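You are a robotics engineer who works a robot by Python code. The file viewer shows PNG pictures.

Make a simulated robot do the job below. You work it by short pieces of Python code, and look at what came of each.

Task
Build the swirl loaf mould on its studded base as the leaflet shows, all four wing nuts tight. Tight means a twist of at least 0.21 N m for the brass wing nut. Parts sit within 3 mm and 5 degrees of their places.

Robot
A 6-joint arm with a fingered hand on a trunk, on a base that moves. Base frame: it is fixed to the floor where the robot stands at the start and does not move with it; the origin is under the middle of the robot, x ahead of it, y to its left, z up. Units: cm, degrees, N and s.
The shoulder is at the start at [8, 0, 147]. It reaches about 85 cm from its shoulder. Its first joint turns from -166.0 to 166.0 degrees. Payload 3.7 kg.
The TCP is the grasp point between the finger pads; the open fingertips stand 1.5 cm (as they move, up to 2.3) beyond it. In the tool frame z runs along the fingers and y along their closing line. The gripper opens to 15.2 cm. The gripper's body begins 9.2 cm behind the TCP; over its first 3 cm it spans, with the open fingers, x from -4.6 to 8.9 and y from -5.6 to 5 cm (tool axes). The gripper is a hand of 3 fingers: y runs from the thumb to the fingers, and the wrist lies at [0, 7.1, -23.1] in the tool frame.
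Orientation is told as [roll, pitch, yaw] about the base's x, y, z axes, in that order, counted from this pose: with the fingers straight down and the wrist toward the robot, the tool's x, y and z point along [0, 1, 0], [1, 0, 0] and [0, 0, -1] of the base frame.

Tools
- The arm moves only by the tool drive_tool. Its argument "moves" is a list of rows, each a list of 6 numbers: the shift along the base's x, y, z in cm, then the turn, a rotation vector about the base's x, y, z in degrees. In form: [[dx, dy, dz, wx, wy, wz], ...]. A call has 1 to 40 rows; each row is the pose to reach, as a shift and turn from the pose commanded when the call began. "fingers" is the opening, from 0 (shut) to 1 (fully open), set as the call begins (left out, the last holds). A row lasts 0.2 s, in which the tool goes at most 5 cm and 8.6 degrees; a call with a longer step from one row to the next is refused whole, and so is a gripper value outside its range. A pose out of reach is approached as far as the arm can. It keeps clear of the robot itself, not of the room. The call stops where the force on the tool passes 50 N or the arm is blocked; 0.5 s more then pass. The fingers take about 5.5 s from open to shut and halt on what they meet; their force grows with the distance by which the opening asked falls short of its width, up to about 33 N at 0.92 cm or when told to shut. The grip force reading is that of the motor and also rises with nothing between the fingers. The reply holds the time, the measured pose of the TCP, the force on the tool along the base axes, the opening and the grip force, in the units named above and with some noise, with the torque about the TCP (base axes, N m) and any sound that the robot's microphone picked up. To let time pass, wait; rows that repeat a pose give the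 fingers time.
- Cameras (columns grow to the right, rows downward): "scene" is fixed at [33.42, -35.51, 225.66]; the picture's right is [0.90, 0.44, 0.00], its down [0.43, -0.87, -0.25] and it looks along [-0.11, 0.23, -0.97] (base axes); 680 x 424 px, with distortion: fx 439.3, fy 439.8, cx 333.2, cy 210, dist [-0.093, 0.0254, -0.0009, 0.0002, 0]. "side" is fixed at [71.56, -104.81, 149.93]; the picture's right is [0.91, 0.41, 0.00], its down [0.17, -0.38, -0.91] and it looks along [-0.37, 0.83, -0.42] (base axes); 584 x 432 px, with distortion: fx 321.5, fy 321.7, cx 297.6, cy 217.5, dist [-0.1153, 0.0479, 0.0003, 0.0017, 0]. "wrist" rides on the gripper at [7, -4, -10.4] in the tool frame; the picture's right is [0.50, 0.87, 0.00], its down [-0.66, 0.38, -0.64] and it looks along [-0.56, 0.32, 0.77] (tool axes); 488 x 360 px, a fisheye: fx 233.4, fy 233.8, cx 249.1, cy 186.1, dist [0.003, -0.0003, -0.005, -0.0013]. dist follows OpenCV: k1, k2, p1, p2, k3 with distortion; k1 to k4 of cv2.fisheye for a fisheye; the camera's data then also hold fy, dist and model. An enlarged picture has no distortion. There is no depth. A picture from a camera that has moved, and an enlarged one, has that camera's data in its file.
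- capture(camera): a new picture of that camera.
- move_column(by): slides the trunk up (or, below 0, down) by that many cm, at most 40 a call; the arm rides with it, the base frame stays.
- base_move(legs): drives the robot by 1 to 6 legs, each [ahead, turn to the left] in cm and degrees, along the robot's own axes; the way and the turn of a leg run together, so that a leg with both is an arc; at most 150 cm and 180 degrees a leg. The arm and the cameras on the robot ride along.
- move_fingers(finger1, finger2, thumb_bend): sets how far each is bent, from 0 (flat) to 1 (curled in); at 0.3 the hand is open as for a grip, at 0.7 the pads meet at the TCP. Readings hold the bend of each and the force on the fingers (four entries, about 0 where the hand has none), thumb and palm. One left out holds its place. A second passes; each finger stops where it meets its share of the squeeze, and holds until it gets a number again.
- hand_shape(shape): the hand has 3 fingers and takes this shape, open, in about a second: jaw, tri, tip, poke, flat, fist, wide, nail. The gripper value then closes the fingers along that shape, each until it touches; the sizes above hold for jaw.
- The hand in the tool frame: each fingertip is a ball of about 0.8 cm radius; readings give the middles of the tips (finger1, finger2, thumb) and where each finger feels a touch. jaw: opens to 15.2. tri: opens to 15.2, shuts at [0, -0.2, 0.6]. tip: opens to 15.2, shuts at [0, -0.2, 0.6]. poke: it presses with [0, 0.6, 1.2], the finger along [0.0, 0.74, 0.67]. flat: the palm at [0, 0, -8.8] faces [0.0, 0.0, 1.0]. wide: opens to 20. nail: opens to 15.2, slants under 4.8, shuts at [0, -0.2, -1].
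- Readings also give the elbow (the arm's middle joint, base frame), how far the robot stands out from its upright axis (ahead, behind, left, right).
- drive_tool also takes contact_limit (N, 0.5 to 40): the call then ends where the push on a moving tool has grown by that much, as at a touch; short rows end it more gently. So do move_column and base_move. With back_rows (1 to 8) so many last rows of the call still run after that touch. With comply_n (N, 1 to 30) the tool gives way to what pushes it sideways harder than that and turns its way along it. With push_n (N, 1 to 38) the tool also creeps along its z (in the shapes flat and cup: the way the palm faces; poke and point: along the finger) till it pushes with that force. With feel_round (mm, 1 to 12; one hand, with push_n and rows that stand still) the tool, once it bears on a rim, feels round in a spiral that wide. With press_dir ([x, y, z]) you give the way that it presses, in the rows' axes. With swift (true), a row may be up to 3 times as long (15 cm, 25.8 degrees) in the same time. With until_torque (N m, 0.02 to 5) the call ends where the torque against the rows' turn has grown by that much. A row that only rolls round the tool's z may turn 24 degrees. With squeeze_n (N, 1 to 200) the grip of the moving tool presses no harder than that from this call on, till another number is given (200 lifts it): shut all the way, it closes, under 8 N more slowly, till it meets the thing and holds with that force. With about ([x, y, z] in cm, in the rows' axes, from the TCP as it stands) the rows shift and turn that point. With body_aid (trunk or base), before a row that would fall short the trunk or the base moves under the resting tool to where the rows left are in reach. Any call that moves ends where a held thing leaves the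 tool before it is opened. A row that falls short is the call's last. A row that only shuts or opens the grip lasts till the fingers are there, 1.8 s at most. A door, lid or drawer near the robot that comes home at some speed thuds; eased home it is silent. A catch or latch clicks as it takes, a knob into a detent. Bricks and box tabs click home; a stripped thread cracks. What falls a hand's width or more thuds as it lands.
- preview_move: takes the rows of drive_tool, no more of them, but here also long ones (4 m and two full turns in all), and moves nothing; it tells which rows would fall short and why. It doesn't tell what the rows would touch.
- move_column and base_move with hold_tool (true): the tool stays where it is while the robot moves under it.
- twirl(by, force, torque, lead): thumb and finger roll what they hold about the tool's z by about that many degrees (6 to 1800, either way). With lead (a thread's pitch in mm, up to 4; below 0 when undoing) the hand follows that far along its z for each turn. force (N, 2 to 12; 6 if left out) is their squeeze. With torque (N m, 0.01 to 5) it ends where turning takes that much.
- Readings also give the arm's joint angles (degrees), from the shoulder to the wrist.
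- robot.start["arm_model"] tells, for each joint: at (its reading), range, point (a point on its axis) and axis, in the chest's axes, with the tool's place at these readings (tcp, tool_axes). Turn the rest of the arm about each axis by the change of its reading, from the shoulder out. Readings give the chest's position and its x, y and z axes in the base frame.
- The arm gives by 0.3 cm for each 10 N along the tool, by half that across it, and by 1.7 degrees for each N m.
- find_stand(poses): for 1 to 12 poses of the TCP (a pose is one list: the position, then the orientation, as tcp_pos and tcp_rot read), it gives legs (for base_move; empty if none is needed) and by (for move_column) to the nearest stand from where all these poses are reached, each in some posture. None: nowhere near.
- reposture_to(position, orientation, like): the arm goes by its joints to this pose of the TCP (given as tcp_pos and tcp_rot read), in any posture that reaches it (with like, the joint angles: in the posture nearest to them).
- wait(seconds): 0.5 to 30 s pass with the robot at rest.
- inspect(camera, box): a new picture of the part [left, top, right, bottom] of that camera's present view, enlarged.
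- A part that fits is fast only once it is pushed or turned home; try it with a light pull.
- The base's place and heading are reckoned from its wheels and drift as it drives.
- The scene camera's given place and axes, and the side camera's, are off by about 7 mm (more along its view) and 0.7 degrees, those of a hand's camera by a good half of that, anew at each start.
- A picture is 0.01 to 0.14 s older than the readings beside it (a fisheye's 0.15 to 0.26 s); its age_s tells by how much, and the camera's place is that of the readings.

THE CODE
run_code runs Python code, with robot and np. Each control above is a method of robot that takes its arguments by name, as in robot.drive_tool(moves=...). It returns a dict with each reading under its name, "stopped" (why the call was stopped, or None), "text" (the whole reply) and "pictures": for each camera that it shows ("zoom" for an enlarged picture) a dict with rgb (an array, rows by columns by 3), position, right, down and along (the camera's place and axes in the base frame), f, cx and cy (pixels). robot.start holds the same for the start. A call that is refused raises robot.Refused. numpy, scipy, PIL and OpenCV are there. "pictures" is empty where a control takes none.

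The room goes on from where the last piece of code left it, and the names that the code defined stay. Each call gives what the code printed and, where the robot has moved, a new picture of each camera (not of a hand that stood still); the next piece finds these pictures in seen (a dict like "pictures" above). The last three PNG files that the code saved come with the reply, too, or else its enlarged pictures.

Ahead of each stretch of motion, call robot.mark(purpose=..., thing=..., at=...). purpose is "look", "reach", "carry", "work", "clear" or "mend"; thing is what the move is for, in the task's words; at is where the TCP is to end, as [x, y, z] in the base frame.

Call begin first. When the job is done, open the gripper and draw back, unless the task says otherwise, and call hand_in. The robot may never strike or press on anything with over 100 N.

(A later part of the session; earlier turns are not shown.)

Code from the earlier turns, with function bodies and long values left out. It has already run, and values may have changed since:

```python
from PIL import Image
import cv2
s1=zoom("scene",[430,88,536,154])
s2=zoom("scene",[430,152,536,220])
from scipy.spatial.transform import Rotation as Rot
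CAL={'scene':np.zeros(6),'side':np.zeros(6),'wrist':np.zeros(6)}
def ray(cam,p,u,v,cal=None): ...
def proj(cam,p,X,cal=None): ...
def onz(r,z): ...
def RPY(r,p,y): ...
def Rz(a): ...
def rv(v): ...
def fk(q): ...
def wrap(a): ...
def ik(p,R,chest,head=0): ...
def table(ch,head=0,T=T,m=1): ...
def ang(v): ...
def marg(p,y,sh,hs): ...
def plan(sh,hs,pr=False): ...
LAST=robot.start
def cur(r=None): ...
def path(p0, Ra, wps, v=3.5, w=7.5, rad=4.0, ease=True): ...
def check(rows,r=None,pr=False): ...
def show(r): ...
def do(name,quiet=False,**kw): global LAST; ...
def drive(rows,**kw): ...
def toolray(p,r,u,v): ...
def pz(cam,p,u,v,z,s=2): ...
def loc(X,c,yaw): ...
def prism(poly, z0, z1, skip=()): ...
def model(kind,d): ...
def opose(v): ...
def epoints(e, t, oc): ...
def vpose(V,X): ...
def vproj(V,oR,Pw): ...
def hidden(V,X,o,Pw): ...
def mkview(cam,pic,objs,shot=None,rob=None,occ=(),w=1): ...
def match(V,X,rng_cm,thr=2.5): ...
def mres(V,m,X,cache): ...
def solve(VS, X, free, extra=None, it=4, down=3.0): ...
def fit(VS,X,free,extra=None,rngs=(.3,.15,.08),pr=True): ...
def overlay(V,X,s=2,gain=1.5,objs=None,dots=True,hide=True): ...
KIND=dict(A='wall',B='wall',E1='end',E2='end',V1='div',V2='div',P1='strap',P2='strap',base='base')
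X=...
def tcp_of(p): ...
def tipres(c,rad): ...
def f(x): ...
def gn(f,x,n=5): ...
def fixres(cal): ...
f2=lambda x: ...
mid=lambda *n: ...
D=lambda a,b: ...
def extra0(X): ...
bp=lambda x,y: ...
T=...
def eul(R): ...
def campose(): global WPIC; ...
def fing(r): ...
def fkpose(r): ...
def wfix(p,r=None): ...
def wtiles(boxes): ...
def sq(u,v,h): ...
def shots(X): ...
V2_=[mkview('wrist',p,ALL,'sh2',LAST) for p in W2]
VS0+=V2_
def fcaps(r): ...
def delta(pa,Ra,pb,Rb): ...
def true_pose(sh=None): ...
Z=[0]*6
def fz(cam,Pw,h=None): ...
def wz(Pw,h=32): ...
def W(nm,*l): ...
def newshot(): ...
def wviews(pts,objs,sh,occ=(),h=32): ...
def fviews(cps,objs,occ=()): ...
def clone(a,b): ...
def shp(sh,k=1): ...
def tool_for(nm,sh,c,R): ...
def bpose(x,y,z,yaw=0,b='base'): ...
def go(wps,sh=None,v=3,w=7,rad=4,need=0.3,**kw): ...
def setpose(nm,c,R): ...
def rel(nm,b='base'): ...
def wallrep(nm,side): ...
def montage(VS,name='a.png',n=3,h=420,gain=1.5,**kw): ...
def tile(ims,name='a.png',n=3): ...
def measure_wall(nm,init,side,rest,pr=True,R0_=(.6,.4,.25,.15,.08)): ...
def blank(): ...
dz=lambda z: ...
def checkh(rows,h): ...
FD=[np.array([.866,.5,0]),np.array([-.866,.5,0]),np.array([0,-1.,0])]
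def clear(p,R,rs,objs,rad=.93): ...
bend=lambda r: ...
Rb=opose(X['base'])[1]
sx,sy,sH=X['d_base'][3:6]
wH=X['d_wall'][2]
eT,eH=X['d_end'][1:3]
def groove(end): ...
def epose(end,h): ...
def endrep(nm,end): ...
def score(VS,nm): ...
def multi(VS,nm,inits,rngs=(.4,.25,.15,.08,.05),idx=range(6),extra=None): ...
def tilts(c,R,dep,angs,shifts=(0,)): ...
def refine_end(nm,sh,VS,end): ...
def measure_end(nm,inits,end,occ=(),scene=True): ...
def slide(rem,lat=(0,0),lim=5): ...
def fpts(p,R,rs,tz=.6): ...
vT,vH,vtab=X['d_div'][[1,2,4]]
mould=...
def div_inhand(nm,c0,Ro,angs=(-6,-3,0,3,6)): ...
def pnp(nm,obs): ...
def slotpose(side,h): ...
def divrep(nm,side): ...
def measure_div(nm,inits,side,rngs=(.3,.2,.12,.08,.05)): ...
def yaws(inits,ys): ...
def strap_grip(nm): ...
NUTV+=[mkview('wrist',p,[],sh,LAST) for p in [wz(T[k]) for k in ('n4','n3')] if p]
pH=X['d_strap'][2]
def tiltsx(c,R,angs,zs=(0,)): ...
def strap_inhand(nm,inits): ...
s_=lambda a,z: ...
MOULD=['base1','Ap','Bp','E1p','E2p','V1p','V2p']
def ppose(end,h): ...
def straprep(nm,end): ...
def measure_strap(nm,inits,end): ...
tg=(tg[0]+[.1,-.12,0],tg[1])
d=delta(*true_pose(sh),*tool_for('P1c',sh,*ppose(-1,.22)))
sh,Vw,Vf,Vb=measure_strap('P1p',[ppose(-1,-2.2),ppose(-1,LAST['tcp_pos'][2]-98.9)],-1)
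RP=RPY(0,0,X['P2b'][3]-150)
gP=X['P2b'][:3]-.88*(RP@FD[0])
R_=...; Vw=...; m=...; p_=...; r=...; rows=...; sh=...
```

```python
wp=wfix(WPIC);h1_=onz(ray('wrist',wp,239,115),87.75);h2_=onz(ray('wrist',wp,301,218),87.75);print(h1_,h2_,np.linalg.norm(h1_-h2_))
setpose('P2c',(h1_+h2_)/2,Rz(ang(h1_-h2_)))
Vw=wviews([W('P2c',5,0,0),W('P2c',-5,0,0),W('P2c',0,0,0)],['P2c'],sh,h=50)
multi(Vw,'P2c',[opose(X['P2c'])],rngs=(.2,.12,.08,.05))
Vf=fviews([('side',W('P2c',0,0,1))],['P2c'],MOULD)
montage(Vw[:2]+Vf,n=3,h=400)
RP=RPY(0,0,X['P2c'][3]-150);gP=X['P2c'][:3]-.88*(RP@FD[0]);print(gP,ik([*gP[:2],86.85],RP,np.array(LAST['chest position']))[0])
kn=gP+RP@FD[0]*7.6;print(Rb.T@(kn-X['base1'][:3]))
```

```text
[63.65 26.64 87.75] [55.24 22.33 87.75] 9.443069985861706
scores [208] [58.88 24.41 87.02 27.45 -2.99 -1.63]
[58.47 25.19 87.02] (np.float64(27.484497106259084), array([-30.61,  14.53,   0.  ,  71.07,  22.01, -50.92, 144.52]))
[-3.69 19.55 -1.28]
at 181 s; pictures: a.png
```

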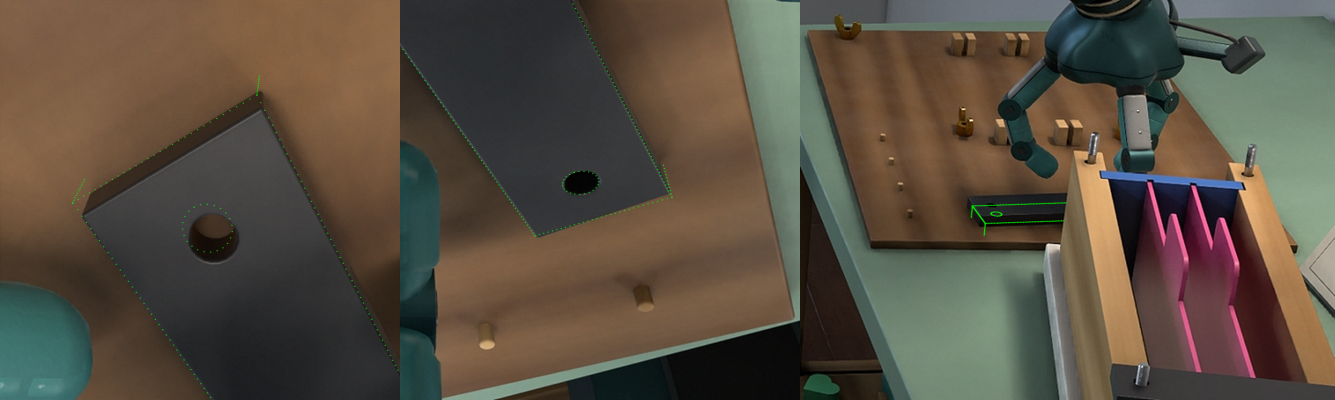

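```python
X[sh][2]=1.0;X['P2c'][:]=[58.9,24.3,87.69,27.3,0,0]
Vf=fviews([('side',W('P2c',0,0,1)),('scene',W('P2c',0,0,1))],['P2c'],MOULD)
for V in Vf: V['rob']=None
def f_(x):
    X['P2c'][[0,1,3]]=x[:3];X[sh][2]=x[3];k=488/400
    return np.r_[vproj(Vw[0],vpose(Vw[0],X),W('P2c',sx,0,0)[None])[0]-np.array([213,237])*k,vproj(Vw[1],vpose(Vw[1],X),W('P2c',-sx,0,0)[None])[0]-np.array([181,182])*k]
x=gn(f_,np.array([58.9,24.3,27.3,1.]));f_(x);print(x)
fit(Vw,X,{'P2c':[0,1,3],sh:[2,3,4]},None,rngs=(.08,.05))
montage(Vw[:2]+Vf,n=4,h=400)
```

```text
[58.62 24.32 27.55  0.91]
P2c [58.532, 24.306, 87.69, 27.394, 0.0, 0.0] +- [0.085, 0.107, 0.076]
sh44 [0.0, 0.0, 0.787, -0.039, 0.415, 0.0] +- [0.104, 0.472, 0.452]
[('wr', 74, 0.32), ('wr', 86, 0.25), ('wr', 100, 0.3)]
at 181 s; pictures: a.png
```

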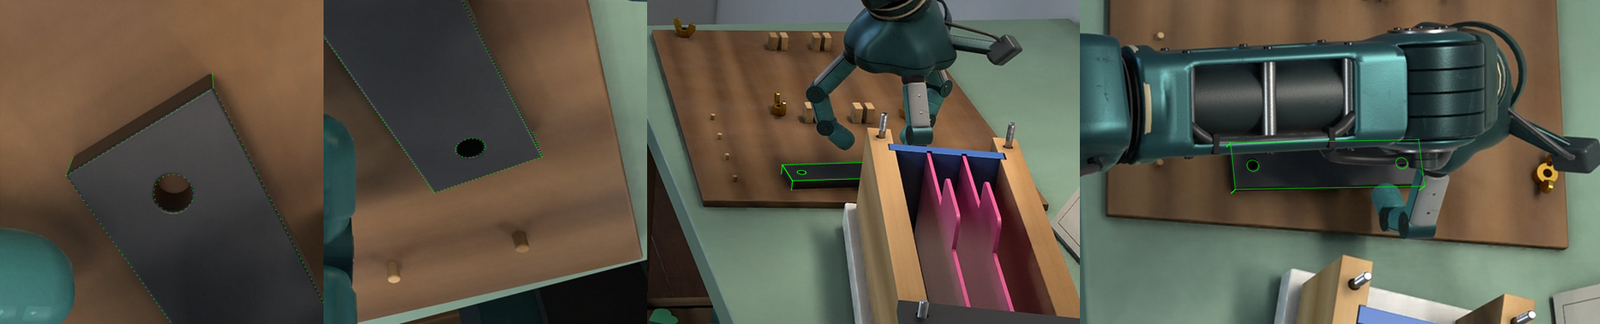

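```python
RP=RPY(0,0,X['P2c'][3]-150);gP=X['P2c'][:3]-.86*(RP@FD[0])
robot.mark(purpose='reach',thing='second strap',at=[*gP[:2],86.85])
p_,R_=cur();rows=path(p_,R_,[([*gP[:2],89.0],RP),([*gP[:2],87.4],RP)],v=1.0,rad=.6)
r=drive(rows)
r=drive([dz(-.12),dz(-.32),dz(-.48),dz(-.55)],fingers=5.0/15.2);print(r['fingertips'])
if r['force'][2]<12:
    r=drive([Z],fingers=3.6/15.2,squeeze_n=8);print(r['fingertips'])
```

```text
t 182.9 pos [58.06, 25.04, 87.31] rot [-0.1, -0.1, -122.7] F [-0.1, 0.1, 0.3] T [-0.01, 0.03, 0.04] w 5.5 ff 0.1 [0.0, 0.0, 0.0, 0.0, 0.0, 0.2] stop: None
    ["joints allow a turn about the tool's z of: [10.0, -100.0]"]
t 184.1 pos [58.1, 24.85, 86.88] rot [-0.1, 0.0, -122.8] F [0.0, -0.6, 1.2] T [-0.08, 0.01, 0.03] w 5.13 ff 7.1 [6.5, 4.3, 0.1, 0.0, 2.6, 0.1] stop: None
    ['touch: [[2.21, 1.27, -0.77], [-1.99, 1.8, -0.45], [0.61, -2.71, -0.72]]', "joints allow a turn about the tool's z of: [10.0, -90.0]"]
[[2.7, 1.5, -0.82], [-2.64, 1.48, -0.84], [0.02, -3.11, -0.75]]
t 184.5 pos [58.08, 24.84, 86.86] rot [-0.1, -0.1, -122.7] F [0.2, -0.2, 2.2] T [-0.05, 0.04, 0.01] w 4.14 ff 7.9 [6.0, 3.8, 0.1, 0.1, 2.7, 0.0] stop: None
    ['mean force: [0.7, 0.79, 1.75]', 'touch: [[2.17, 1.25, -0.79], [-2.0, 1.8, -0.63], [0.63, -2.68, -0.74]]', "joints allow a turn about the tool's z of: [10.0, -90.0]"]
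[[2.7, 1.5, -0.82], [-2.64, 1.48, -0.84], [0.02, -3.11, -0.75]]
at 185 s; pictures: scene, wrist, side
```

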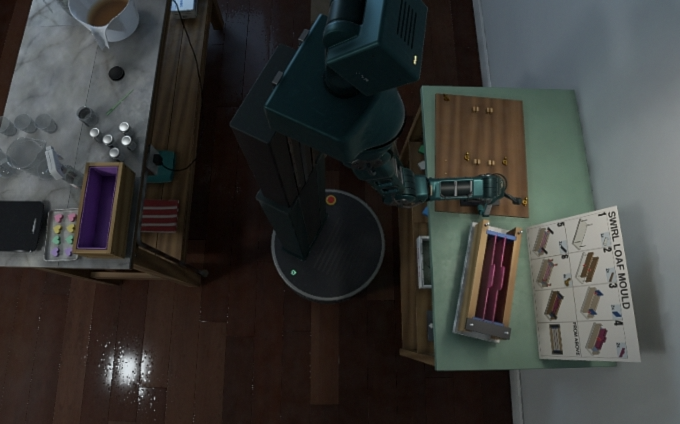

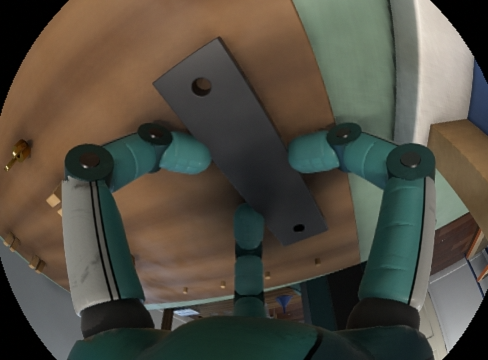

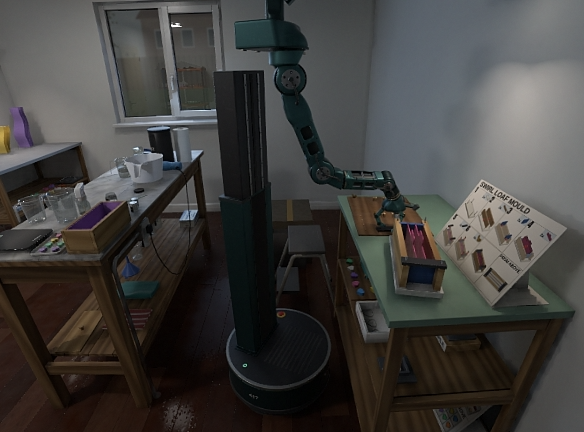

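```python
sh,Vw=strap_inhand('P2d',[opose(X['P2c'])])
tg=tool_for('P2d',sh,*ppose(1,.45));tg=(tg[0]+[.1,-.1,0],tg[1]);p_,R_=true_pose(sh)
robot.mark(purpose='carry',thing='second strap',at=list(tg[0]-[0,0,2.6]))
rows=path(p_+[0,0,1.2],R_,[(p_+[0,0,14.3],R_),(tg[0]+[0,0,1.8],tg[1]),tg],v=2.4,w=5,rad=2.0)+dz(1.2);rows=np.vstack([dz(.2),dz(.6),dz(1.2),rows]);m=check(rows);print(len(rows),m)
if m>1:
    r=drive(list(rows)+[rows[-1]]*2);print(r['fingertips'])
    if r['stopped'] is None:
        sh,Vw,Vf,Vb=measure_strap('P2e',tiltsx(*ppose(1,.45),(0,-2,2)),1)
        montage(Vw[:2]+Vf,n=4,h=380)
```

```text
scores [128] [58.56 24.19 87.64 27.49 -0.64  0.02]
16 16.272460469137002
t 188.2 pos [66.41, 15.72, 99.03] rot [0.1, 0.4, -137.8] F [0.0, -0.4, -0.6] T [0.02, 0.02, -0.01] w 4.14 ff 7.9 [6.1, 3.5, 0.1, 0.1, 2.5, 0.1] stop: None
    ['mean force: [-0.14, -0.45, -1.13]', 'touch: [[2.15, 1.32, -0.73], [-1.93, 1.8, -0.64], [0.57, -2.71, -0.6]]', "joints allow a turn about the tool's z of: [10.0, -90.0]"]
[[2.7, 1.5, -0.82], [-2.64, 1.48, -0.84], [0.08, -2.94, -0.82]]
scores [233, 233, 233] [66.57 14.98 99.79 12.15  0.72 -0.61]
[-0.08  0.08  0.   -0.1  -0.06  0.08]
 holes-studs [[0.073, -0.05, 0.224], [0.072, -0.111, 0.371]] tilt [-0.82 -0.56]
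at 188 s; pictures: scene, wrist, side, a.png
```

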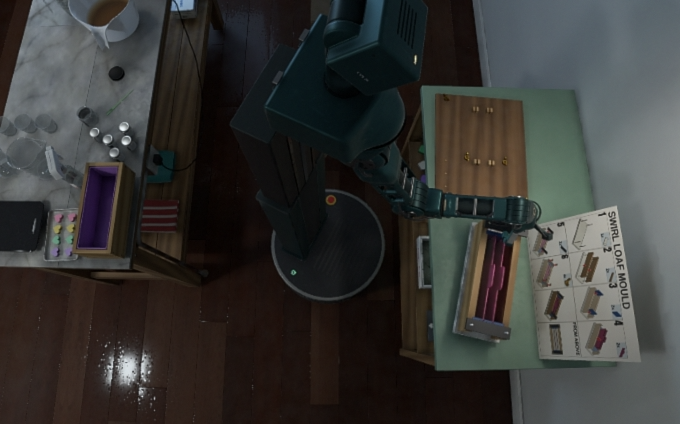

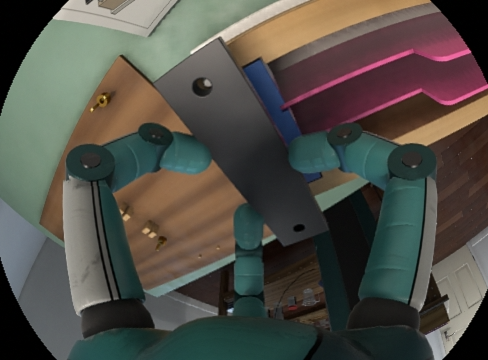

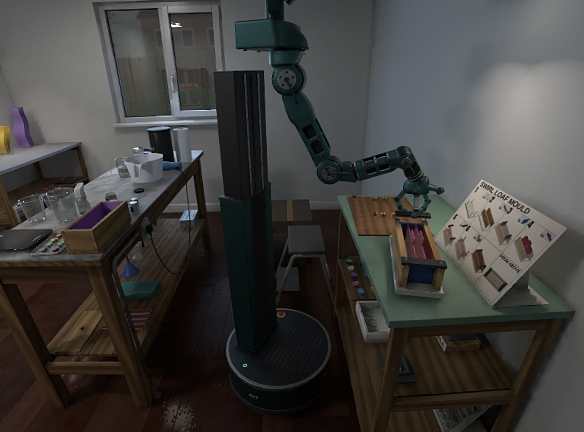

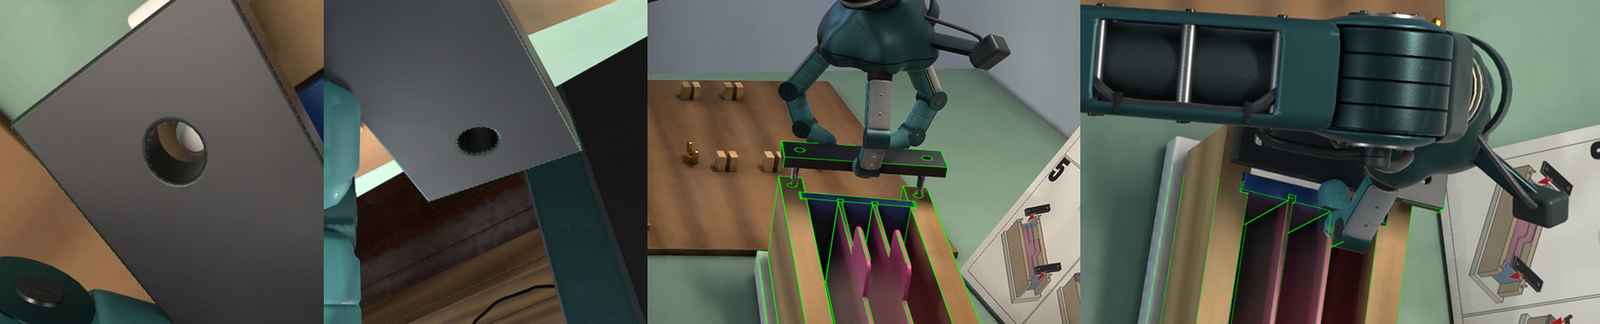

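```python
d=delta(*true_pose(sh),*tool_for('P2e',sh,*ppose(1,.22)));print(d)
r=drive([d]+[d+dz(-z) for z in (.12,.3,.55,.9,1.35,1.8,2.15,2.35,2.42)],contact_limit=2.5);print(r['fingertips'])
sh,Vw,Vf,Vb=measure_strap('P2p',[ppose(1,-2.2),ppose(1,LAST['tcp_pos'][2]-98.75)],1)
montage(Vw[:2]+Vf[:1],n=4,h=300)
ims=[]
for k in ('n1','n2','n3','n4'):
    p=fz('side',T[k],20);u,v=proj('side',p,T[k]).astype(int);ims.append(cv2.resize(np.clip(p['rgb'][v-70:v+50,u-70:u+70]*2.2,0,255).astype(np.uint8),None,fx=3,fy=3,interpolation=cv2.INTER_CUBIC))
tile(ims,'b.png',4);print(p['f'],[(T[k]-p['position'])@p['along'] for k in ('n1','n2')])
```

```text
[-0.09  0.06 -0.08 -0.73  0.68  0.33]
t 190.6 pos [66.16, 15.94, 96.57] rot [-0.2, -0.4, -137.3] F [0.5, 0.2, -1.0] T [-0.03, 0.01, -0.01] w 4.13 ff 8.3 [6.1, 3.5, 0.1, 0.1, 2.7, 0.0] stop: None
    ['touch: [[2.29, 1.38, -0.84], [-1.96, 1.73, -0.63], [0.6, -2.59, -0.63]]', "joints allow a turn about the tool's z of: [10.0, -140.0]"]
[[2.7, 1.5, -0.82], [-2.64, 1.48, -0.84], [0.08, -2.94, -0.82]]
scores [215, 215] [66.42 15.21 97.31 12.47  0.72  0.37]
[-0.02  0.06  0.   -0.11 -0.13 -0.08]
 holes-studs [[-0.037, 0.167, -2.187], [-0.037, 0.171, -2.193]] tilt [ 0.03 -0.48]
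4473.3 [np.float64(171.87372339731908), np.float64(151.64727491152271)]
at 191 s; pictures: scene, wrist, side, a.png, b.png
```

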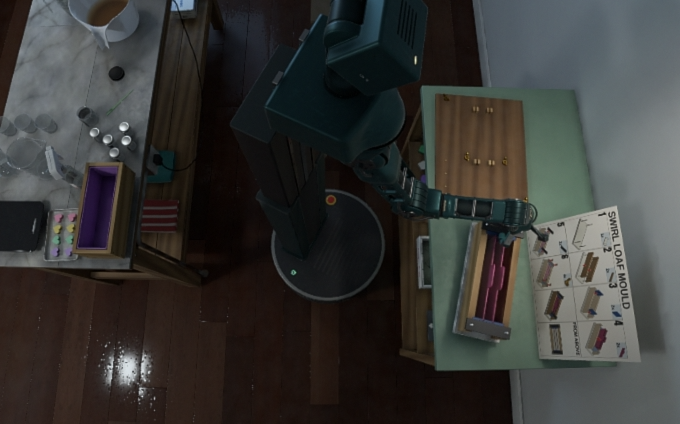

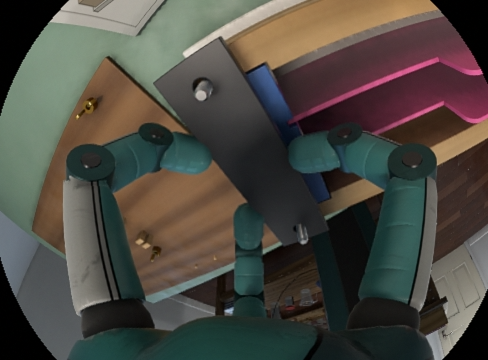

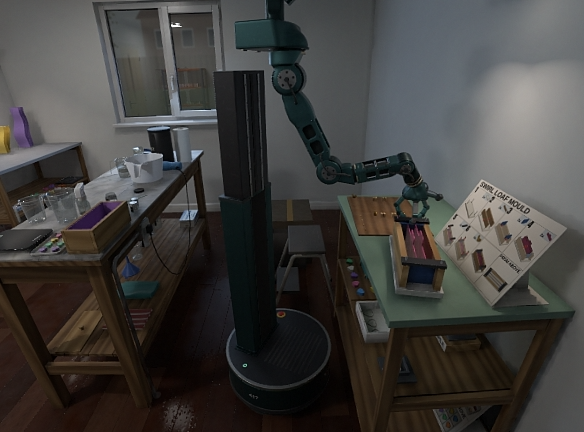

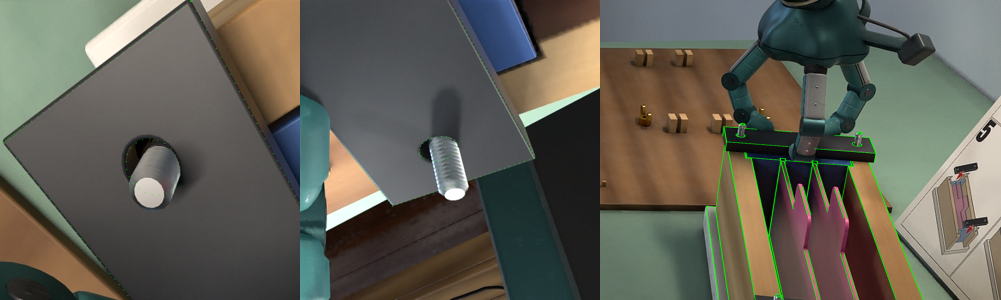

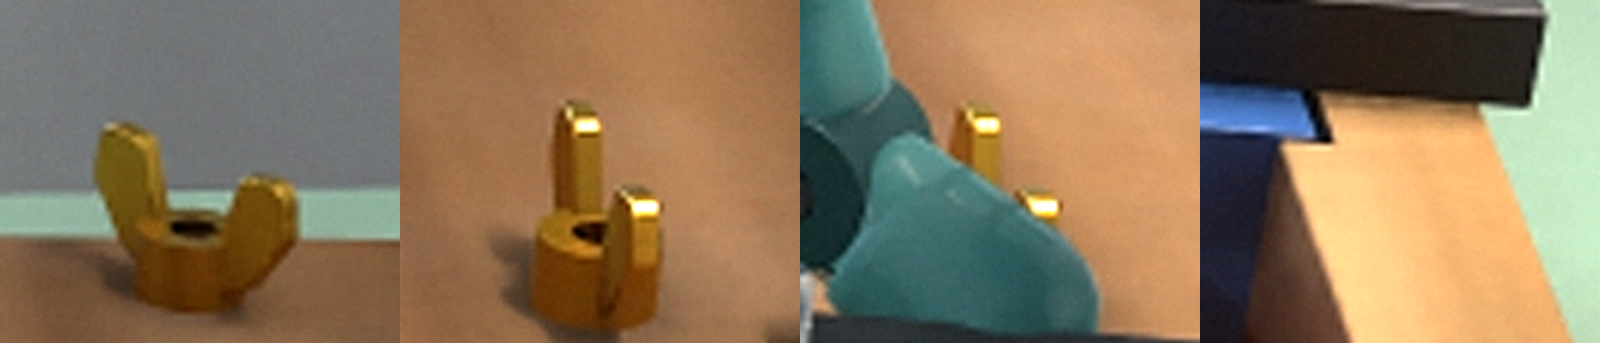

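```python
for k in CAL: CAL[k]=X['cam_'+k]
zt=X['A'][2]-wH;print('tray',zt)
NI=dict(n1=(s1,(206,144),(186,100),(241,160)),n2=(s2,(469,69),(475,17),(483,100)),n3=(s2,(950,124),(959,72),(962,155)),n4=(s2,(1200,623),(1220,573),(1205,654)))
for k,(p,c,a,b) in NI.items():
    A_,B_=pz('scene',p,*a,zt+2),pz('scene',p,*b,zt+2);X[k]=np.r_[pz('scene',p,*c,zt+.92),ang(A_-B_),0,0];KIND[k]='nut';print(k,X[k],np.linalg.norm(A_-B_),(A_+B_)/2)
p=fz('side',T['n1'],20);u,v=proj('side',p,T['n1']).astype(int);c,R=opose(X['n1']);nn=R[:,1]*np.sign(-R[1,1])
for uv in [(128,250),(105,205),(93,165),(103,128),(135,132),(150,160),(155,215),(243,292),(285,245),(290,205),(268,182),(240,183),(228,215),(225,250)]:
    o,d=ray('side',p,u-70+(uv[0]*1.05+.5)/3-.5,v-70+(uv[1]*1.05+.5)/3-.5);print((R.T@(o+d*((c+nn*.18-o)@nn)/(d@nn)-c))[[0,2]],end=' ')
print()
ST=dict(S1=(-1,1),S2=(1,1),S3=(-1,-1),S4=(1,-1));stud=lambda k:W('base1',ST[k][0]*sx,ST[k][1]*sy,sH)
def yrange(p,h,m=2):
    ys=[y for y in range(-200,0,2) if (lambda so:so and so[0][0]>m and so[0][1][6]>0 and so[0][1][3]>24)(ik(p,RPY(0,0,y),np.array([14.2,0.1,h])))]
    return (ys[0],ys[-1]) if ys else None
for k in ST: print(k,[(h,yrange(stud(k),h)) for h in (147.5,143,140,137,134)])
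for k in NI: print(k,wrap(X[k][3]+150),[(h,yrange([*X[k][:2],86.7],h)) for h in (147.5,143,140,137,134)])
```

```text
tray 86.72166520036393
n1 [ 33.96  54.55  87.64 153.33   0.     0.  ] 2.379724153074091 [33.96 54.36 88.72]
n2 [ 48.85  36.71  87.64 116.66   0.     0.  ] 2.451837372529581 [48.85 36.56 88.72]
n3 [ 61.4   41.14  87.64 112.07   0.     0.  ] 2.4472751230310386 [61.32 40.96 88.72]
n4 [72.46 30.56 87.64 99.66  0.    0.  ] 2.360565349196759 [72.35 30.45 88.72]
[ 0.89 -0.57] [ 1.33 -0.08] [1.58 0.4 ] [1.46 0.95] [0.92 1.05] [0.64 0.75] [0.49 0.03] [-1.06 -0.57] [-1.69  0.26] [-1.72  0.82] [-1.33  1.02] [-0.87  0.87] [-0.72  0.39] [-0.71 -0.1 ] 
S1 [(147.5, (-150, -64)), (143, (-150, -76)), (140, (-148, -84)), (137, (-148, -94)), (134, (-146, -104))]
S2 [(147.5, (-152, -54)), (143, (-152, -34)), (140, (-152, -58)), (137, (-150, -68)), (134, (-150, -76))]
S3 [(147.5, (-190, -76)), (143, (-188, -100)), (140, (-188, -108)), (137, (-188, -116)), (134, (-186, -124))]
S4 [(147.5, (-186, -132)), (143, (-184, -116)), (140, (-184, -108)), (137, (-184, -102)), (134, (-182, -96))]
n1 -56.66861744172792 [(147.5, None), (143, (-96, -64)), (140, (-94, -44)), (137, (-94, -30)), (134, (-94, -20))]
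n2 -93.34377147345145 [(147.5, (-120, -26)), (143, (-118, -2)), (140, (-118, -2)), (137, (-116, -16)), (134, (-116, -26))]
n3 -97.9335980478686 [(147.5, None), (143, (-128, -108)), (140, (-126, -86)), (137, (-126, -72)), (134, (-126, -60))]
n4 -110.3372714536473 [(147.5, None), (143, None), (140, (-142, -126)), (137, (-142, -104)), (134, (-140, -92))]
at 191 s; pictures: 741_zoom.png
```

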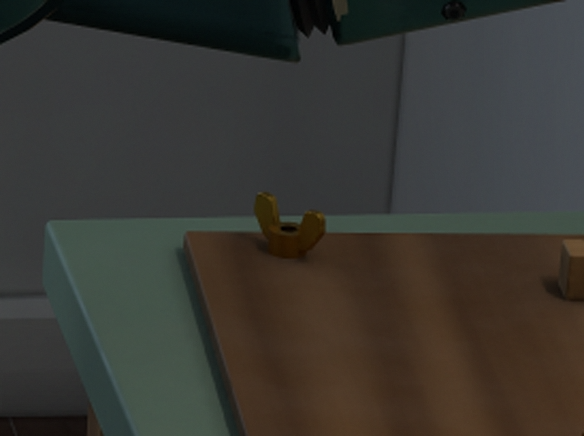

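```python
def nutmodel(d):
    hr,hh,ir,t,xo,zo,xt,zt_=d;v=lambda *a:np.array(a,float);E=[('C',v(0,0,0),hr),('C',v(0,0,0),ir),('Y',v(0,0,-hh+.08),v(0,0,-.08),hr)]
    for a in np.radians(np.arange(0,360,15)):
        n=v(np.cos(a),np.sin(a),0);tg=v(-n[1],n[0],0)*.05
        if abs(n[1])>.4: E.append(('L',n*hr-tg+[0,0,-hh],n*hr+tg+[0,0,-hh],n,v(0,0,-1)))
    B=[([-.5,-.5,-hh],[.5,.5,0])]
    for s in (-1,1):
        for k in (-1,1):
            E.append(('L',v(s*(xo-.6),k*t,zo-.85),v(s*(xo-.15),k*t,zo-.25),v(0,k,0),v(s*.8,0,-.6)))
            E.append(('L',v(s*xo,k*t,zo+.05),v(s*xo,k*t,zo+.35),v(0,k,0),v(s,0,0)))
            E.append(('L',v(s*1.05,k*t,zt_),v(s*1.35,k*t,zt_),v(0,k,0),v(0,0,1)))
            E.append(('L',v(s*(xt-.12),k*t,.15),v(s*xt,k*t,.65),v(0,k,0),v(-s,0,.25)))
        B.append(([min(s*.6,s*1.3),-t,-.1],[max(s*.6,s*1.3),t,.2]));B.append(([min(s*.85,s*1.5),-t,.2],[max(s*.85,s*1.5),t,.85]))
    return E,B
X['d_nut']=np.array([.72,.92,.29,.18,1.65,.35,.75,1.05])
NUTS=list(NI)
Vn_=[dict(V,objs=NUTS,occ=[k for k in V['objs'] if k in('A','B','E1','E2','V1','V2')],M=[]) for V in [VS0[0],VS0[1],VS0[4],VS0[7],V2_[4]]+NUTV[:5]]+fviews([('side',X['n1'][:3]),('side',X['n2'][:3])],['n1','n2'])
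fit(Vn_,X,{k:[0,1,2] for k in NUTS},lambda X:[(X[k][2]-zt-X['d_nut'][1])/.03 for k in NUTS],rngs=(.15,.1),pr=False)
d0=X['d_nut'].copy()
fit(Vn_,X,{**{k:range(4) for k in NUTS},'d_nut':range(8)},lambda X:np.r_[[(X[k][2]-zt-X['d_nut'][1])/.02 for k in NUTS],(X['d_nut']-d0)/.1],rngs=(.1,.08,.06,.05))
def crop(V,Pw,h=2.3,size=380,**kw):
    im=overlay(V,X,3,kw.pop('gain',1.8),**kw);oR=vpose(V,X);u,v=vproj(V,oR,np.array(Pw)[None])[0]*3+1;s_=h*V['pic']['f']*3/((np.array(Pw)-oR[0])@oR[1][:,2])
    return np.array(Image.fromarray(im).crop((int(u-s_),int(v-s_),int(u+s_),int(v+s_))).resize((size,size),Image.LANCZOS))
tile([crop(Vn_[i],X[k][:3]) for i,k in ((5,'n1'),(7,'n3'),(10,'n1'),(1,'n4'))],n=4)
```

```text
n1 [33.981, 54.577, 87.623, 152.62, 0.0, 0.0] +- [0.008, 0.007, 0.011, 0.47]
n2 [48.88, 36.718, 87.615, 117.185, 0.0, 0.0] +- [0.004, 0.006, 0.01, 0.285]
n3 [61.4, 41.116, 87.626, 112.537, 0.0, 0.0] +- [0.005, 0.008, 0.012, 0.431]
n4 [72.473, 30.574, 87.604, 99.719, 0.0, 0.0] +- [0.007, 0.011, 0.012, 0.463]
d_nut [0.716, 0.894, 0.314, 0.151, 1.609, 0.276, 0.731, 0.974] +- [0.003, 0.01, 0.004, 0.004, 0.015, 0.034, 0.016, 0.017]
[('sc', 89, 0.34), ('sc', 233, 0.36), ('si', 313, 0.43), ('wr', 82, 0.44), ('wr', 79, 0.44), ('wr', 85, 0.41), ('wr', 30, 0.78), ('wr', 86, 0.37), ('wr', 81, 0.6), ('wr', 8, 1.71), ('si', 156, 0.49), ('si', 164, 0.42)]
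at 191 s; pictures: a.png
```

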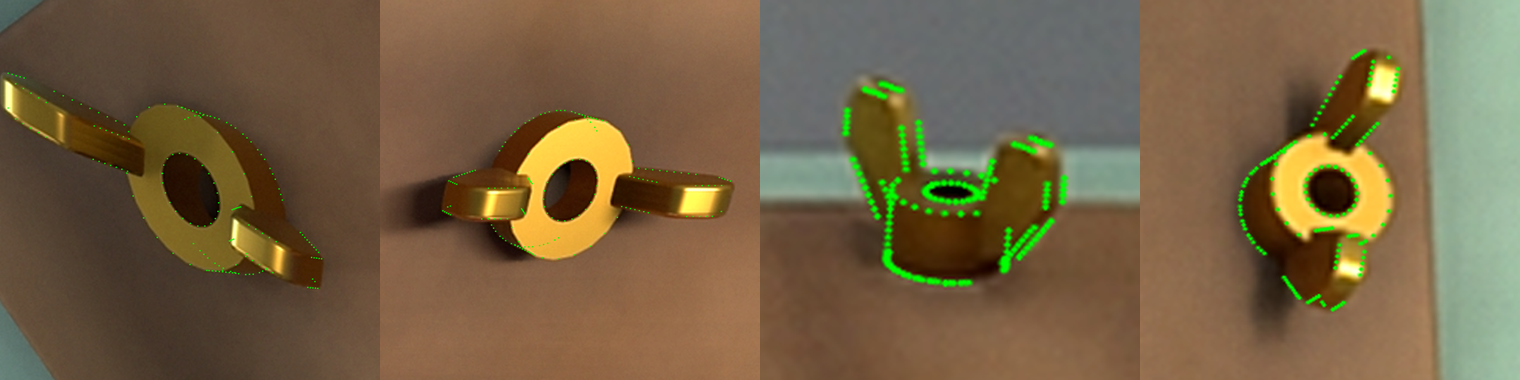

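```python
_model=model
def model(kind,d):
    if kind=='blk':
        a,b,l,H=d;E=[];B=[]
        for x0,x1 in ((-b,-a),(a,b)):
            E+=prism([(x0,-l),(x1,-l),(x1,l),(x0,l)],-H,0);B.append(([x0,-l,-H],[x1,l,0]))
        return E,B
    return _model(kind,d)
for k,v,uvs in (('K1','V1',[(562,94),(588,95),(590,147),(563,146)]),('K2','V2',[(742,107),(769,108),(771,160),(744,160)])):
    c=W(v,0,0,-vH);L=np.array([loc(pz('scene',s2,*uv,zt+2.0),c,22.1) for uv in uvs]);print(L[:,:2].tolist())
    X[k]=np.r_[c+Rz(22.1)@[0,L[:,1].mean(),2.0],22.1,0,0];KIND[k]='blk'
X['d_blk']=np.array([.22,1.02,.78,2.0])
Vk=fviews([('scene',X['K1'][:3]),('side',X['K1'][:3])],['K1','K2'],MOULD+['P2p'])
fit(Vk,X,{'K1':range(3),'K2':range(3),'d_blk':range(4)},lambda X:[(X[k][2]-zt-X['d_blk'][3])/.02 for k in('K1','K2')],rngs=(.2,.12,.08))
tile([crop(V,(X['K1'][:3]+X['K2'][:3])/2,8,500) for V in Vk])
def fpts_nail(p,R,rs):
    out=[];z=np.array([0,0,1.])
    for u,rr in zip(FD,rs):
        j=[u*3.9-z*9.2,u*(rr*.6+5.3)-z*4.9,u*(rr+2.0)-z*1.85,u*rr-z*1.0]
        out.append(np.vstack([np.linspace(j[i],j[i+1],14) for i in range(3)])@R.T+p)
    return out
fpts_jaw=fpts;fpts=fpts_nail
for k,ys in (('n2',(-33,-93,-108,-118)),('n3',(-97.5,-105,-112))):
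    for y in ys: print(k,y,clear([*X[k][:2],zt-.15],RPY(0,0,y),[2.5]*3,['K1','K2']))
```

```text
[[-1.1110249138001904, -9.338188252625372], [-0.39696058400568407, -9.313065295498255], [-0.3662655332157054, -10.841412471430495], [-1.1057591864040515, -10.868554780540483]]
[[-1.1657500201011746, -9.34606732860287], [-0.4244011457513631, -9.318849675936304], [-0.4074492376148626, -10.846729606574128], [-1.1474378959290323, -10.903242173318622]]
K1 [52.539, 36.419, 88.46, 22.1, 0.0, 0.0] +- [0.01, 0.023, 0.024]
K2 [57.158, 38.287, 88.459, 22.1, 0.0, 0.0] +- [0.01, 0.023, 0.024]
d_blk [0.226, 0.978, 0.779, 1.737] +- [0.009, 0.01, 0.012, 0.023]
[('sc', 154, 0.42), ('si', 165, 0.56)]
n2 -33 {'K1': [0.16, 2.43, 3.81], 'K2': [1.67, 7.41, 8.26]}
n2 -93 {'K1': [-0.43, 3.91, 2.44], 'K2': [3.83, 8.87, 6.04]}
n2 -108 {'K1': [0.41, 4.01, 1.94], 'K2': [5.09, 8.9, 5.21]}
n2 -118 {'K1': [0.92, 4.03, 1.58], 'K2': [5.83, 8.86, 4.43]}
n3 -97.5 {'K1': [9.34, 2.65, 9.59], 'K2': [4.36, -0.71, 4.85]}
n3 -105 {'K1': [9.06, 2.81, 9.81], 'K2': [4.08, -0.19, 5.03]}
n3 -112 {'K1': [8.77, 3.17, 10.0], 'K2': [3.81, 0.29, 5.18]}
at 191 s; pictures: a.png
```

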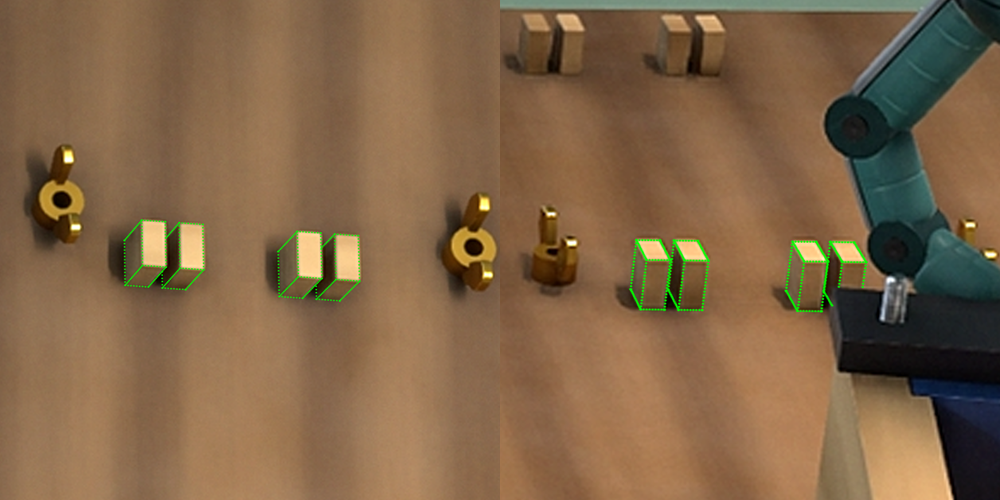

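```python
p_,R_=cur()
robot.mark(purpose='clear',thing='second strap',at=list(p_+[0,0,4]))
r=drive([np.r_[Rb@[0,-.08,z],0,0,0] for z in (.08,.25,.4,.45)],fingers=5.5/15.2);print(r['fingertips'])
r=drive([dz(.8),dz(2.0),dz(3.0)])
MOULD=['base1','Ap','Bp','E1p','E2p','V1p','V2p','P1p','P2p']
RN=RPY(0,0,-31.5);gN=X['n2'][:3].copy()
robot.mark(purpose='reach',thing='first wing nut',at=[*gN[:2],86.7])
p_,R_=cur();rows=path(p_,R_,[([56,29,99],RPY(0,0,-80)),([*gN[:2],93],RN),([*gN[:2],89.6],RN)],v=3.5,w=8.3,rad=3);m=check(rows);print(len(rows),m)
if m>1:
    r=drive(list(rows)+[rows[-1]]*2,fingers=fing(2.5));print(r['fingertips'])
    sh=newshot()
    Vb=wviews([X['n2'][:3],X['K1'][:3]],['n2','K1','K2'],sh,h=45)
    for V in Vb: V['rob']=None
    fit(Vb,X,{sh:range(6)},shp(sh),rngs=(.25,.15,.1,.06));montage(Vb,n=2,h=450)
    Vm=mould(('Ap','Bp','P1p','P2p'))
```

```text
t 191.9 pos [66.15, 15.87, 97.06] rot [-0.2, -0.4, -137.3] F [0.9, -0.3, 0.8] T [-0.01, -0.02, -0.02] w 5.43 ff 0.1 [0.1, 0.0, 0.0, 0.0, 0.1, 0.0] stop: None
    ["joints allow a turn about the tool's z of: [10.0, -100.0]"]
[[3.09, 1.79, -0.52], [-3.1, 1.72, -0.43], [0.03, -3.58, -0.5]]
t 193.0 pos [66.15, 15.84, 100.16] rot [-0.2, -0.4, -137.3] F [0.2, -0.4, 0.1] T [0.0, -0.01, 0.0] w 5.5 ff 0.0 [0.0, 0.0, 0.0, 0.0, 0.0, 0.1] stop: None
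    ["joints allow a turn about the tool's z of: [10.0, -80.0]"]
16 17.73413977238758
t 196.7 pos [48.96, 36.54, 89.46] rot [0.1, -0.3, -31.8] F [0.5, 0.5, -0.2] T [-0.02, 0.0, -0.01] w 3.29 ff 0.0 [0.0, 0.0, 0.0, 0.0, 0.1, 0.1] stop: None
    ['mean force: [0.15, -0.34, -0.23]', "joints allow a turn about the tool's z of: [90.0, -30.0]"]
[[2.1, 1.2, -1.05], [-2.1, 1.14, -1.04], [0.02, -2.37, -1.02]]
sh48 [-0.124, 0.069, -0.017, 0.04, 0.085, 0.002] +- [0.035, 0.047, 0.062, 0.139, 0.138, 0.136]
[('wr', 83, 0.43), ('wr', 10, 0.81)]
[69.78  0.14 88.3  12.46  0.    0.  ]
Ap [5.082, -0.1, 8.046] 180.0 [-0.11 -0.  ]
Bp [-5.329, -0.061, 8.024] 0.08 [ 0.02 -0.01]
P1p [-0.012, -15.16, 8.98] -0.49 [-0.04 -0.06]
P2p [-0.077, 15.391, 8.983] 0.32 [-0.02 -0.42]
at 197 s; pictures: scene, wrist, side, a.png
```

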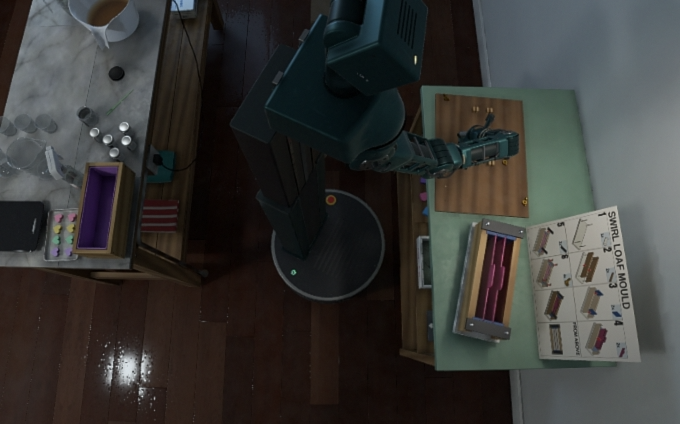

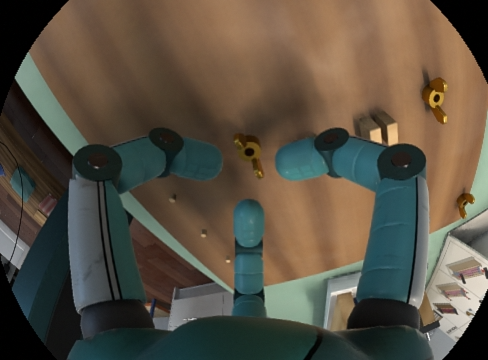

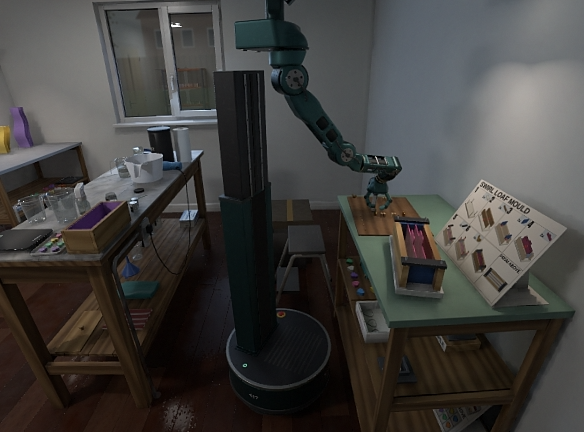

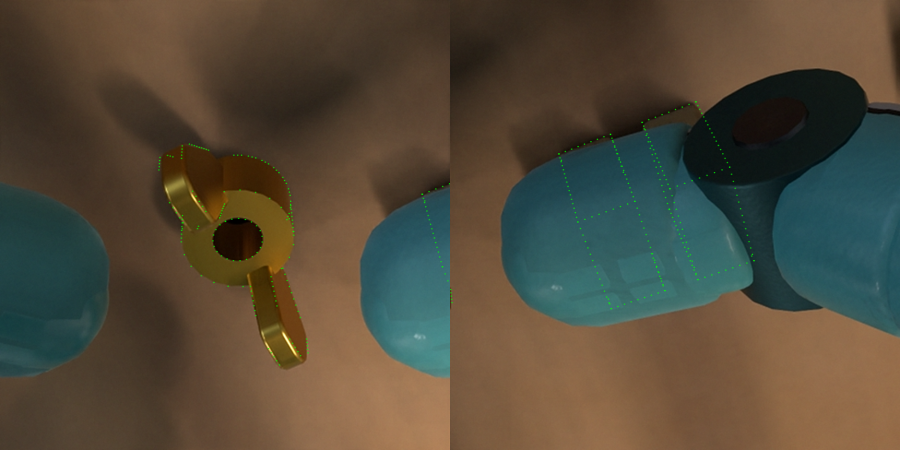

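```python
d=delta(*true_pose(sh),[*gN[:2],87.6],RPY(0,0,-31));print(d)
r=drive([d*.25,d*.5,d*.75,d]+[d+dz(-z) for z in (.4,.65,.85,1.0,1.12)],contact_limit=3);print(r['fingertips'])
r=drive([Z],fingers=0,squeeze_n=5);print(r['fingertips'])
def nut_inhand(nm,inits,h=40,side=True,occ=()):
    sh=newshot();KIND[nm]='nut';setpose(nm,*inits[0])
    Vw=wviews([X[nm][:3]],[nm],sh,h=h)+(fviews([('side',X[nm][:3])],[nm],occ) if side else [])
    multi(Vw,nm,inits,rngs=(.25,.15,.1,.06,.04));return sh,Vw
def fcaps(r):
    a,R=cur(r);C=[]
    for tp in r['fingertips']:
        tp=np.array(tp);rr=np.hypot(*tp[:2]);u=np.r_[tp[:2]/rr,0];z=np.array([0,0,1.]);k=np.clip((.6-tp[2])/1.6,0,1)
        j=[u*3.9-z*9.2,u*((1-k)*min(4.2+.55*rr,7.1)+k*(rr*.6+5.3))-z*(4.4+.5*k),u*(rr+1.45+.55*k)+z*(tp[2]-1.75+.9*k),tp]
        C+=[(a+R@j[i],a+R@j[i+1],[1.25,1.2,.98][i]) for i in range(3)]
    wv=a+R@[0,7.1,-23.1]
    return C,[(a+R@[0,0,-12.5],a+R@[0,0,-13],5.6),(a+R@[0,0,-14],wv,4.5),(wv,np.array(r['elbow']),6),(a+R@[4,-2.3,-11],a+R@[8,-4.6,-11],2)]
sh,Vw=nut_inhand('n2a',yaws([opose(X['n2'])],(0,-8,8)),side=False)
tile([crop(Vw[0],X['n2a'][:3],2.2,500),crop(fviews([('side',X['n2a'][:3])],['n2a'])[0],X['n2a'][:3],5,500)])
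```

```text
[ 0.04  0.11 -1.84  0.03  0.22  0.8 ]
t 198.7 pos [48.94, 36.81, 86.66] rot [-0.3, 0.1, -30.8] F [-0.3, -0.1, 0.9] T [0.03, 0.02, 0.0] w 3.29 ff 0.1 [0.5, 0.0, 0.1, 0.0, 1.1, 0.0] stop: None
    ['touch: [[2.13, 1.22, -0.21], -, [-0.03, -2.32, -0.18]]', "joints allow a turn about the tool's z of: [90.0, 0.0]"]
[[2.1, 1.2, -1.05], [-2.1, 1.14, -1.04], [0.02, -2.37, -1.02]]
t 200.2 pos [48.94, 36.75, 86.6] rot [-0.3, 0.0, -30.8] F [0.6, -0.1, 0.3] T [0.04, 0.02, -0.01] w 1.54 ff 5.8 [5.0, 2.4, 0.1, 0.0, 1.7, 0.0] stop: None
    ['mean force: [-0.15, 0.37, 1.34]', 'touch: [[0.99, 0.49, -0.9], [-0.65, 0.91, -1.13], [0.57, -1.1, -1.17]]', "joints allow a turn about the tool's z of: [90.0, 0.0]"]
[[1.29, 0.71, -1.04], [-1.24, 0.71, -1.08], [0.02, -1.49, -1.12]]
scores [50, 50, 50] [ 49.07  36.84  87.72 119.38  -0.8    0.15]
at 200 s; pictures: scene, wrist, side, a.png
```

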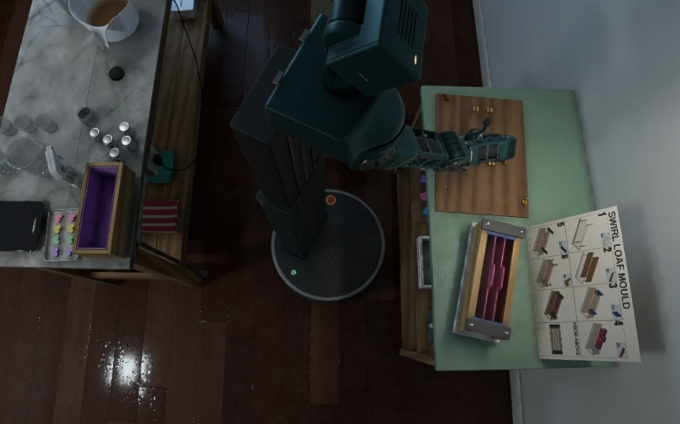

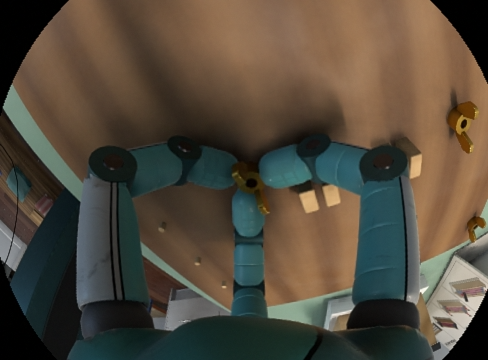

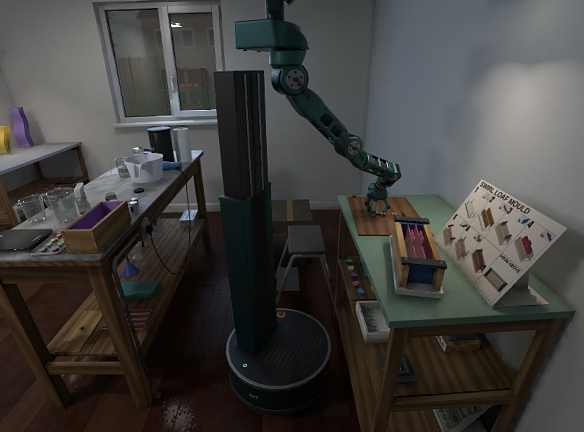

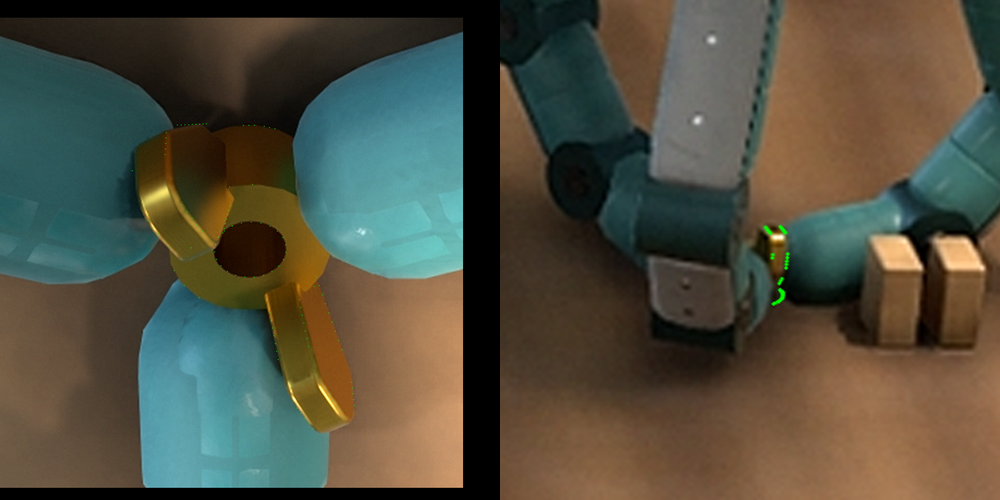

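```python
nH=X['d_nut'][1]
def inhand(nm,sh):
    p,Rt=true_pose(sh);c,R=opose(X[nm]);return Rt.T@(c-p),Rt.T@R
def nut_tool(ih,k,h,yaw):
    # tool pose that puts the nut's foot h over stud k, upright, at this hand yaw
    Rt=RPY(0,0,yaw);zz=Rt@ih[1][:,2];ax=np.cross(zz,[0,0,1.]);Rt=Rot.from_rotvec(ax).as_matrix()@Rt
    return stud(k)+[0,0,h+nH]-Rt@ih[0],Rt
def nutrep(nm,k):
    c,R=opose(X[nm]);print(' foot-stud',(W(nm,0,0,-nH)-stud(k)).round(3).tolist(),'tilt',np.degrees(R[:2,2]),'wing',round(X[nm][3]%180,1))
def measure_nut(nm,k,ih=None,inits=None,rngs=(.2,.12,.08,.05,.04)):
    sh=newshot();KIND[nm]='nut';a,b=ST[k];B_=lambda *l:W('base1',*l)
    Vb=wviews([B_(a*sx,b*sy,9),B_(a*2,b*sy,9),B_(-a*sx,b*sy,9),B_(a*sx,b*10,8),B_(a*7,b*17.5,0),B_(0,b*8,8)],MOULD,sh,h=45)
    fit(Vb,X,{sh:range(6)},shp(sh),rngs=(.25,.15,.08),pr=False)
    p,Rt=true_pose(sh)
    if inits is None: inits=[(p+Rt@ih[0],Rt@ih[1])]
    setpose(nm,*inits[0])
    for V in Vb: V['occ']=[nm]
    Vw=wviews([X[nm][:3]],[nm],sh,h=45)
    for V in Vw: V['rob']=None
    Vf=fviews([('side',X[nm][:3]),('scene',X[nm][:3])],[nm]+MOULD)
    multi(Vw+Vf,nm,inits,rngs=rngs)
    fit(Vw+Vf+Vb,X,{nm:range(6),sh:range(6)},shp(sh),rngs=(.05,),pr=False);print(X[sh]);nutrep(nm,k)
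    tile([crop(Vw[0],X[nm][:3],2.3,450),crop(Vb[0],stud(k),2.3,450),crop(Vf[0],X[nm][:3],4,450)])
    return sh,Vw,Vf,Vb
ih=inhand('n2a',sh);print(ih[0])
tg=nut_tool(ih,'S1',.5,-68);tg=(tg[0]+[.08,-.08,0],tg[1]);p_,R_=cur()
robot.mark(purpose='carry',thing='first wing nut',at=list(tg[0]-[0,0,.5]))
rows=path(p_+[0,0,1.6],R_,[(p_+[0,0,12],Rz(-15)@R_),(tg[0]+[0,0,3],Rz(-4)@tg[1]),tg],v=3,w=6,rad=3)+dz(1.6);rows=np.vstack([dz(.3),dz(.8),dz(1.6),rows]);m=check(rows);print(len(rows),m)
if m>.5:
    r=drive(list(rows)+[rows[-1]]*2);print(r['fingertips'])
    if r['stopped'] is None: sh,Vw,Vf,Vb=measure_nut('n2b','S1',ih)
```

```text
[ 0.14  0.07 -1.12]
18 2.551582621159625
t 204.7 pos [61.51, 13.81, 98.72] rot [0.7, 0.3, -67.9] F [0.1, 0.1, 0.7] T [-0.02, 0.01, 0.0] w 1.38 ff 4.8 [4.3, 2.9, 0.0, 0.0, 1.7, 0.1] stop: None
    ['mean force: [0.12, -0.18, -0.3]', 'touch: [[0.83, 0.41, -1.06], [-0.63, 0.89, -1.01], [0.57, -1.07, -1.03]]', "joints allow a turn about the tool's z of: [80.0, -10.0]"]
[[1.33, 0.66, -0.96], [-1.24, 0.71, -1.08], [0.02, -1.49, -1.12]]
scores [90] [61.55 13.92 99.72 82.89  1.04  3.86]
[-0.03  0.15 -0.06 -0.18 -0.02 -0.41]
 foot-stud [0.062, 0.016, 0.294] tilt [ 3.89 -1.01] wing 82.9
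at 205 s; pictures: scene, wrist, side, a.png
```

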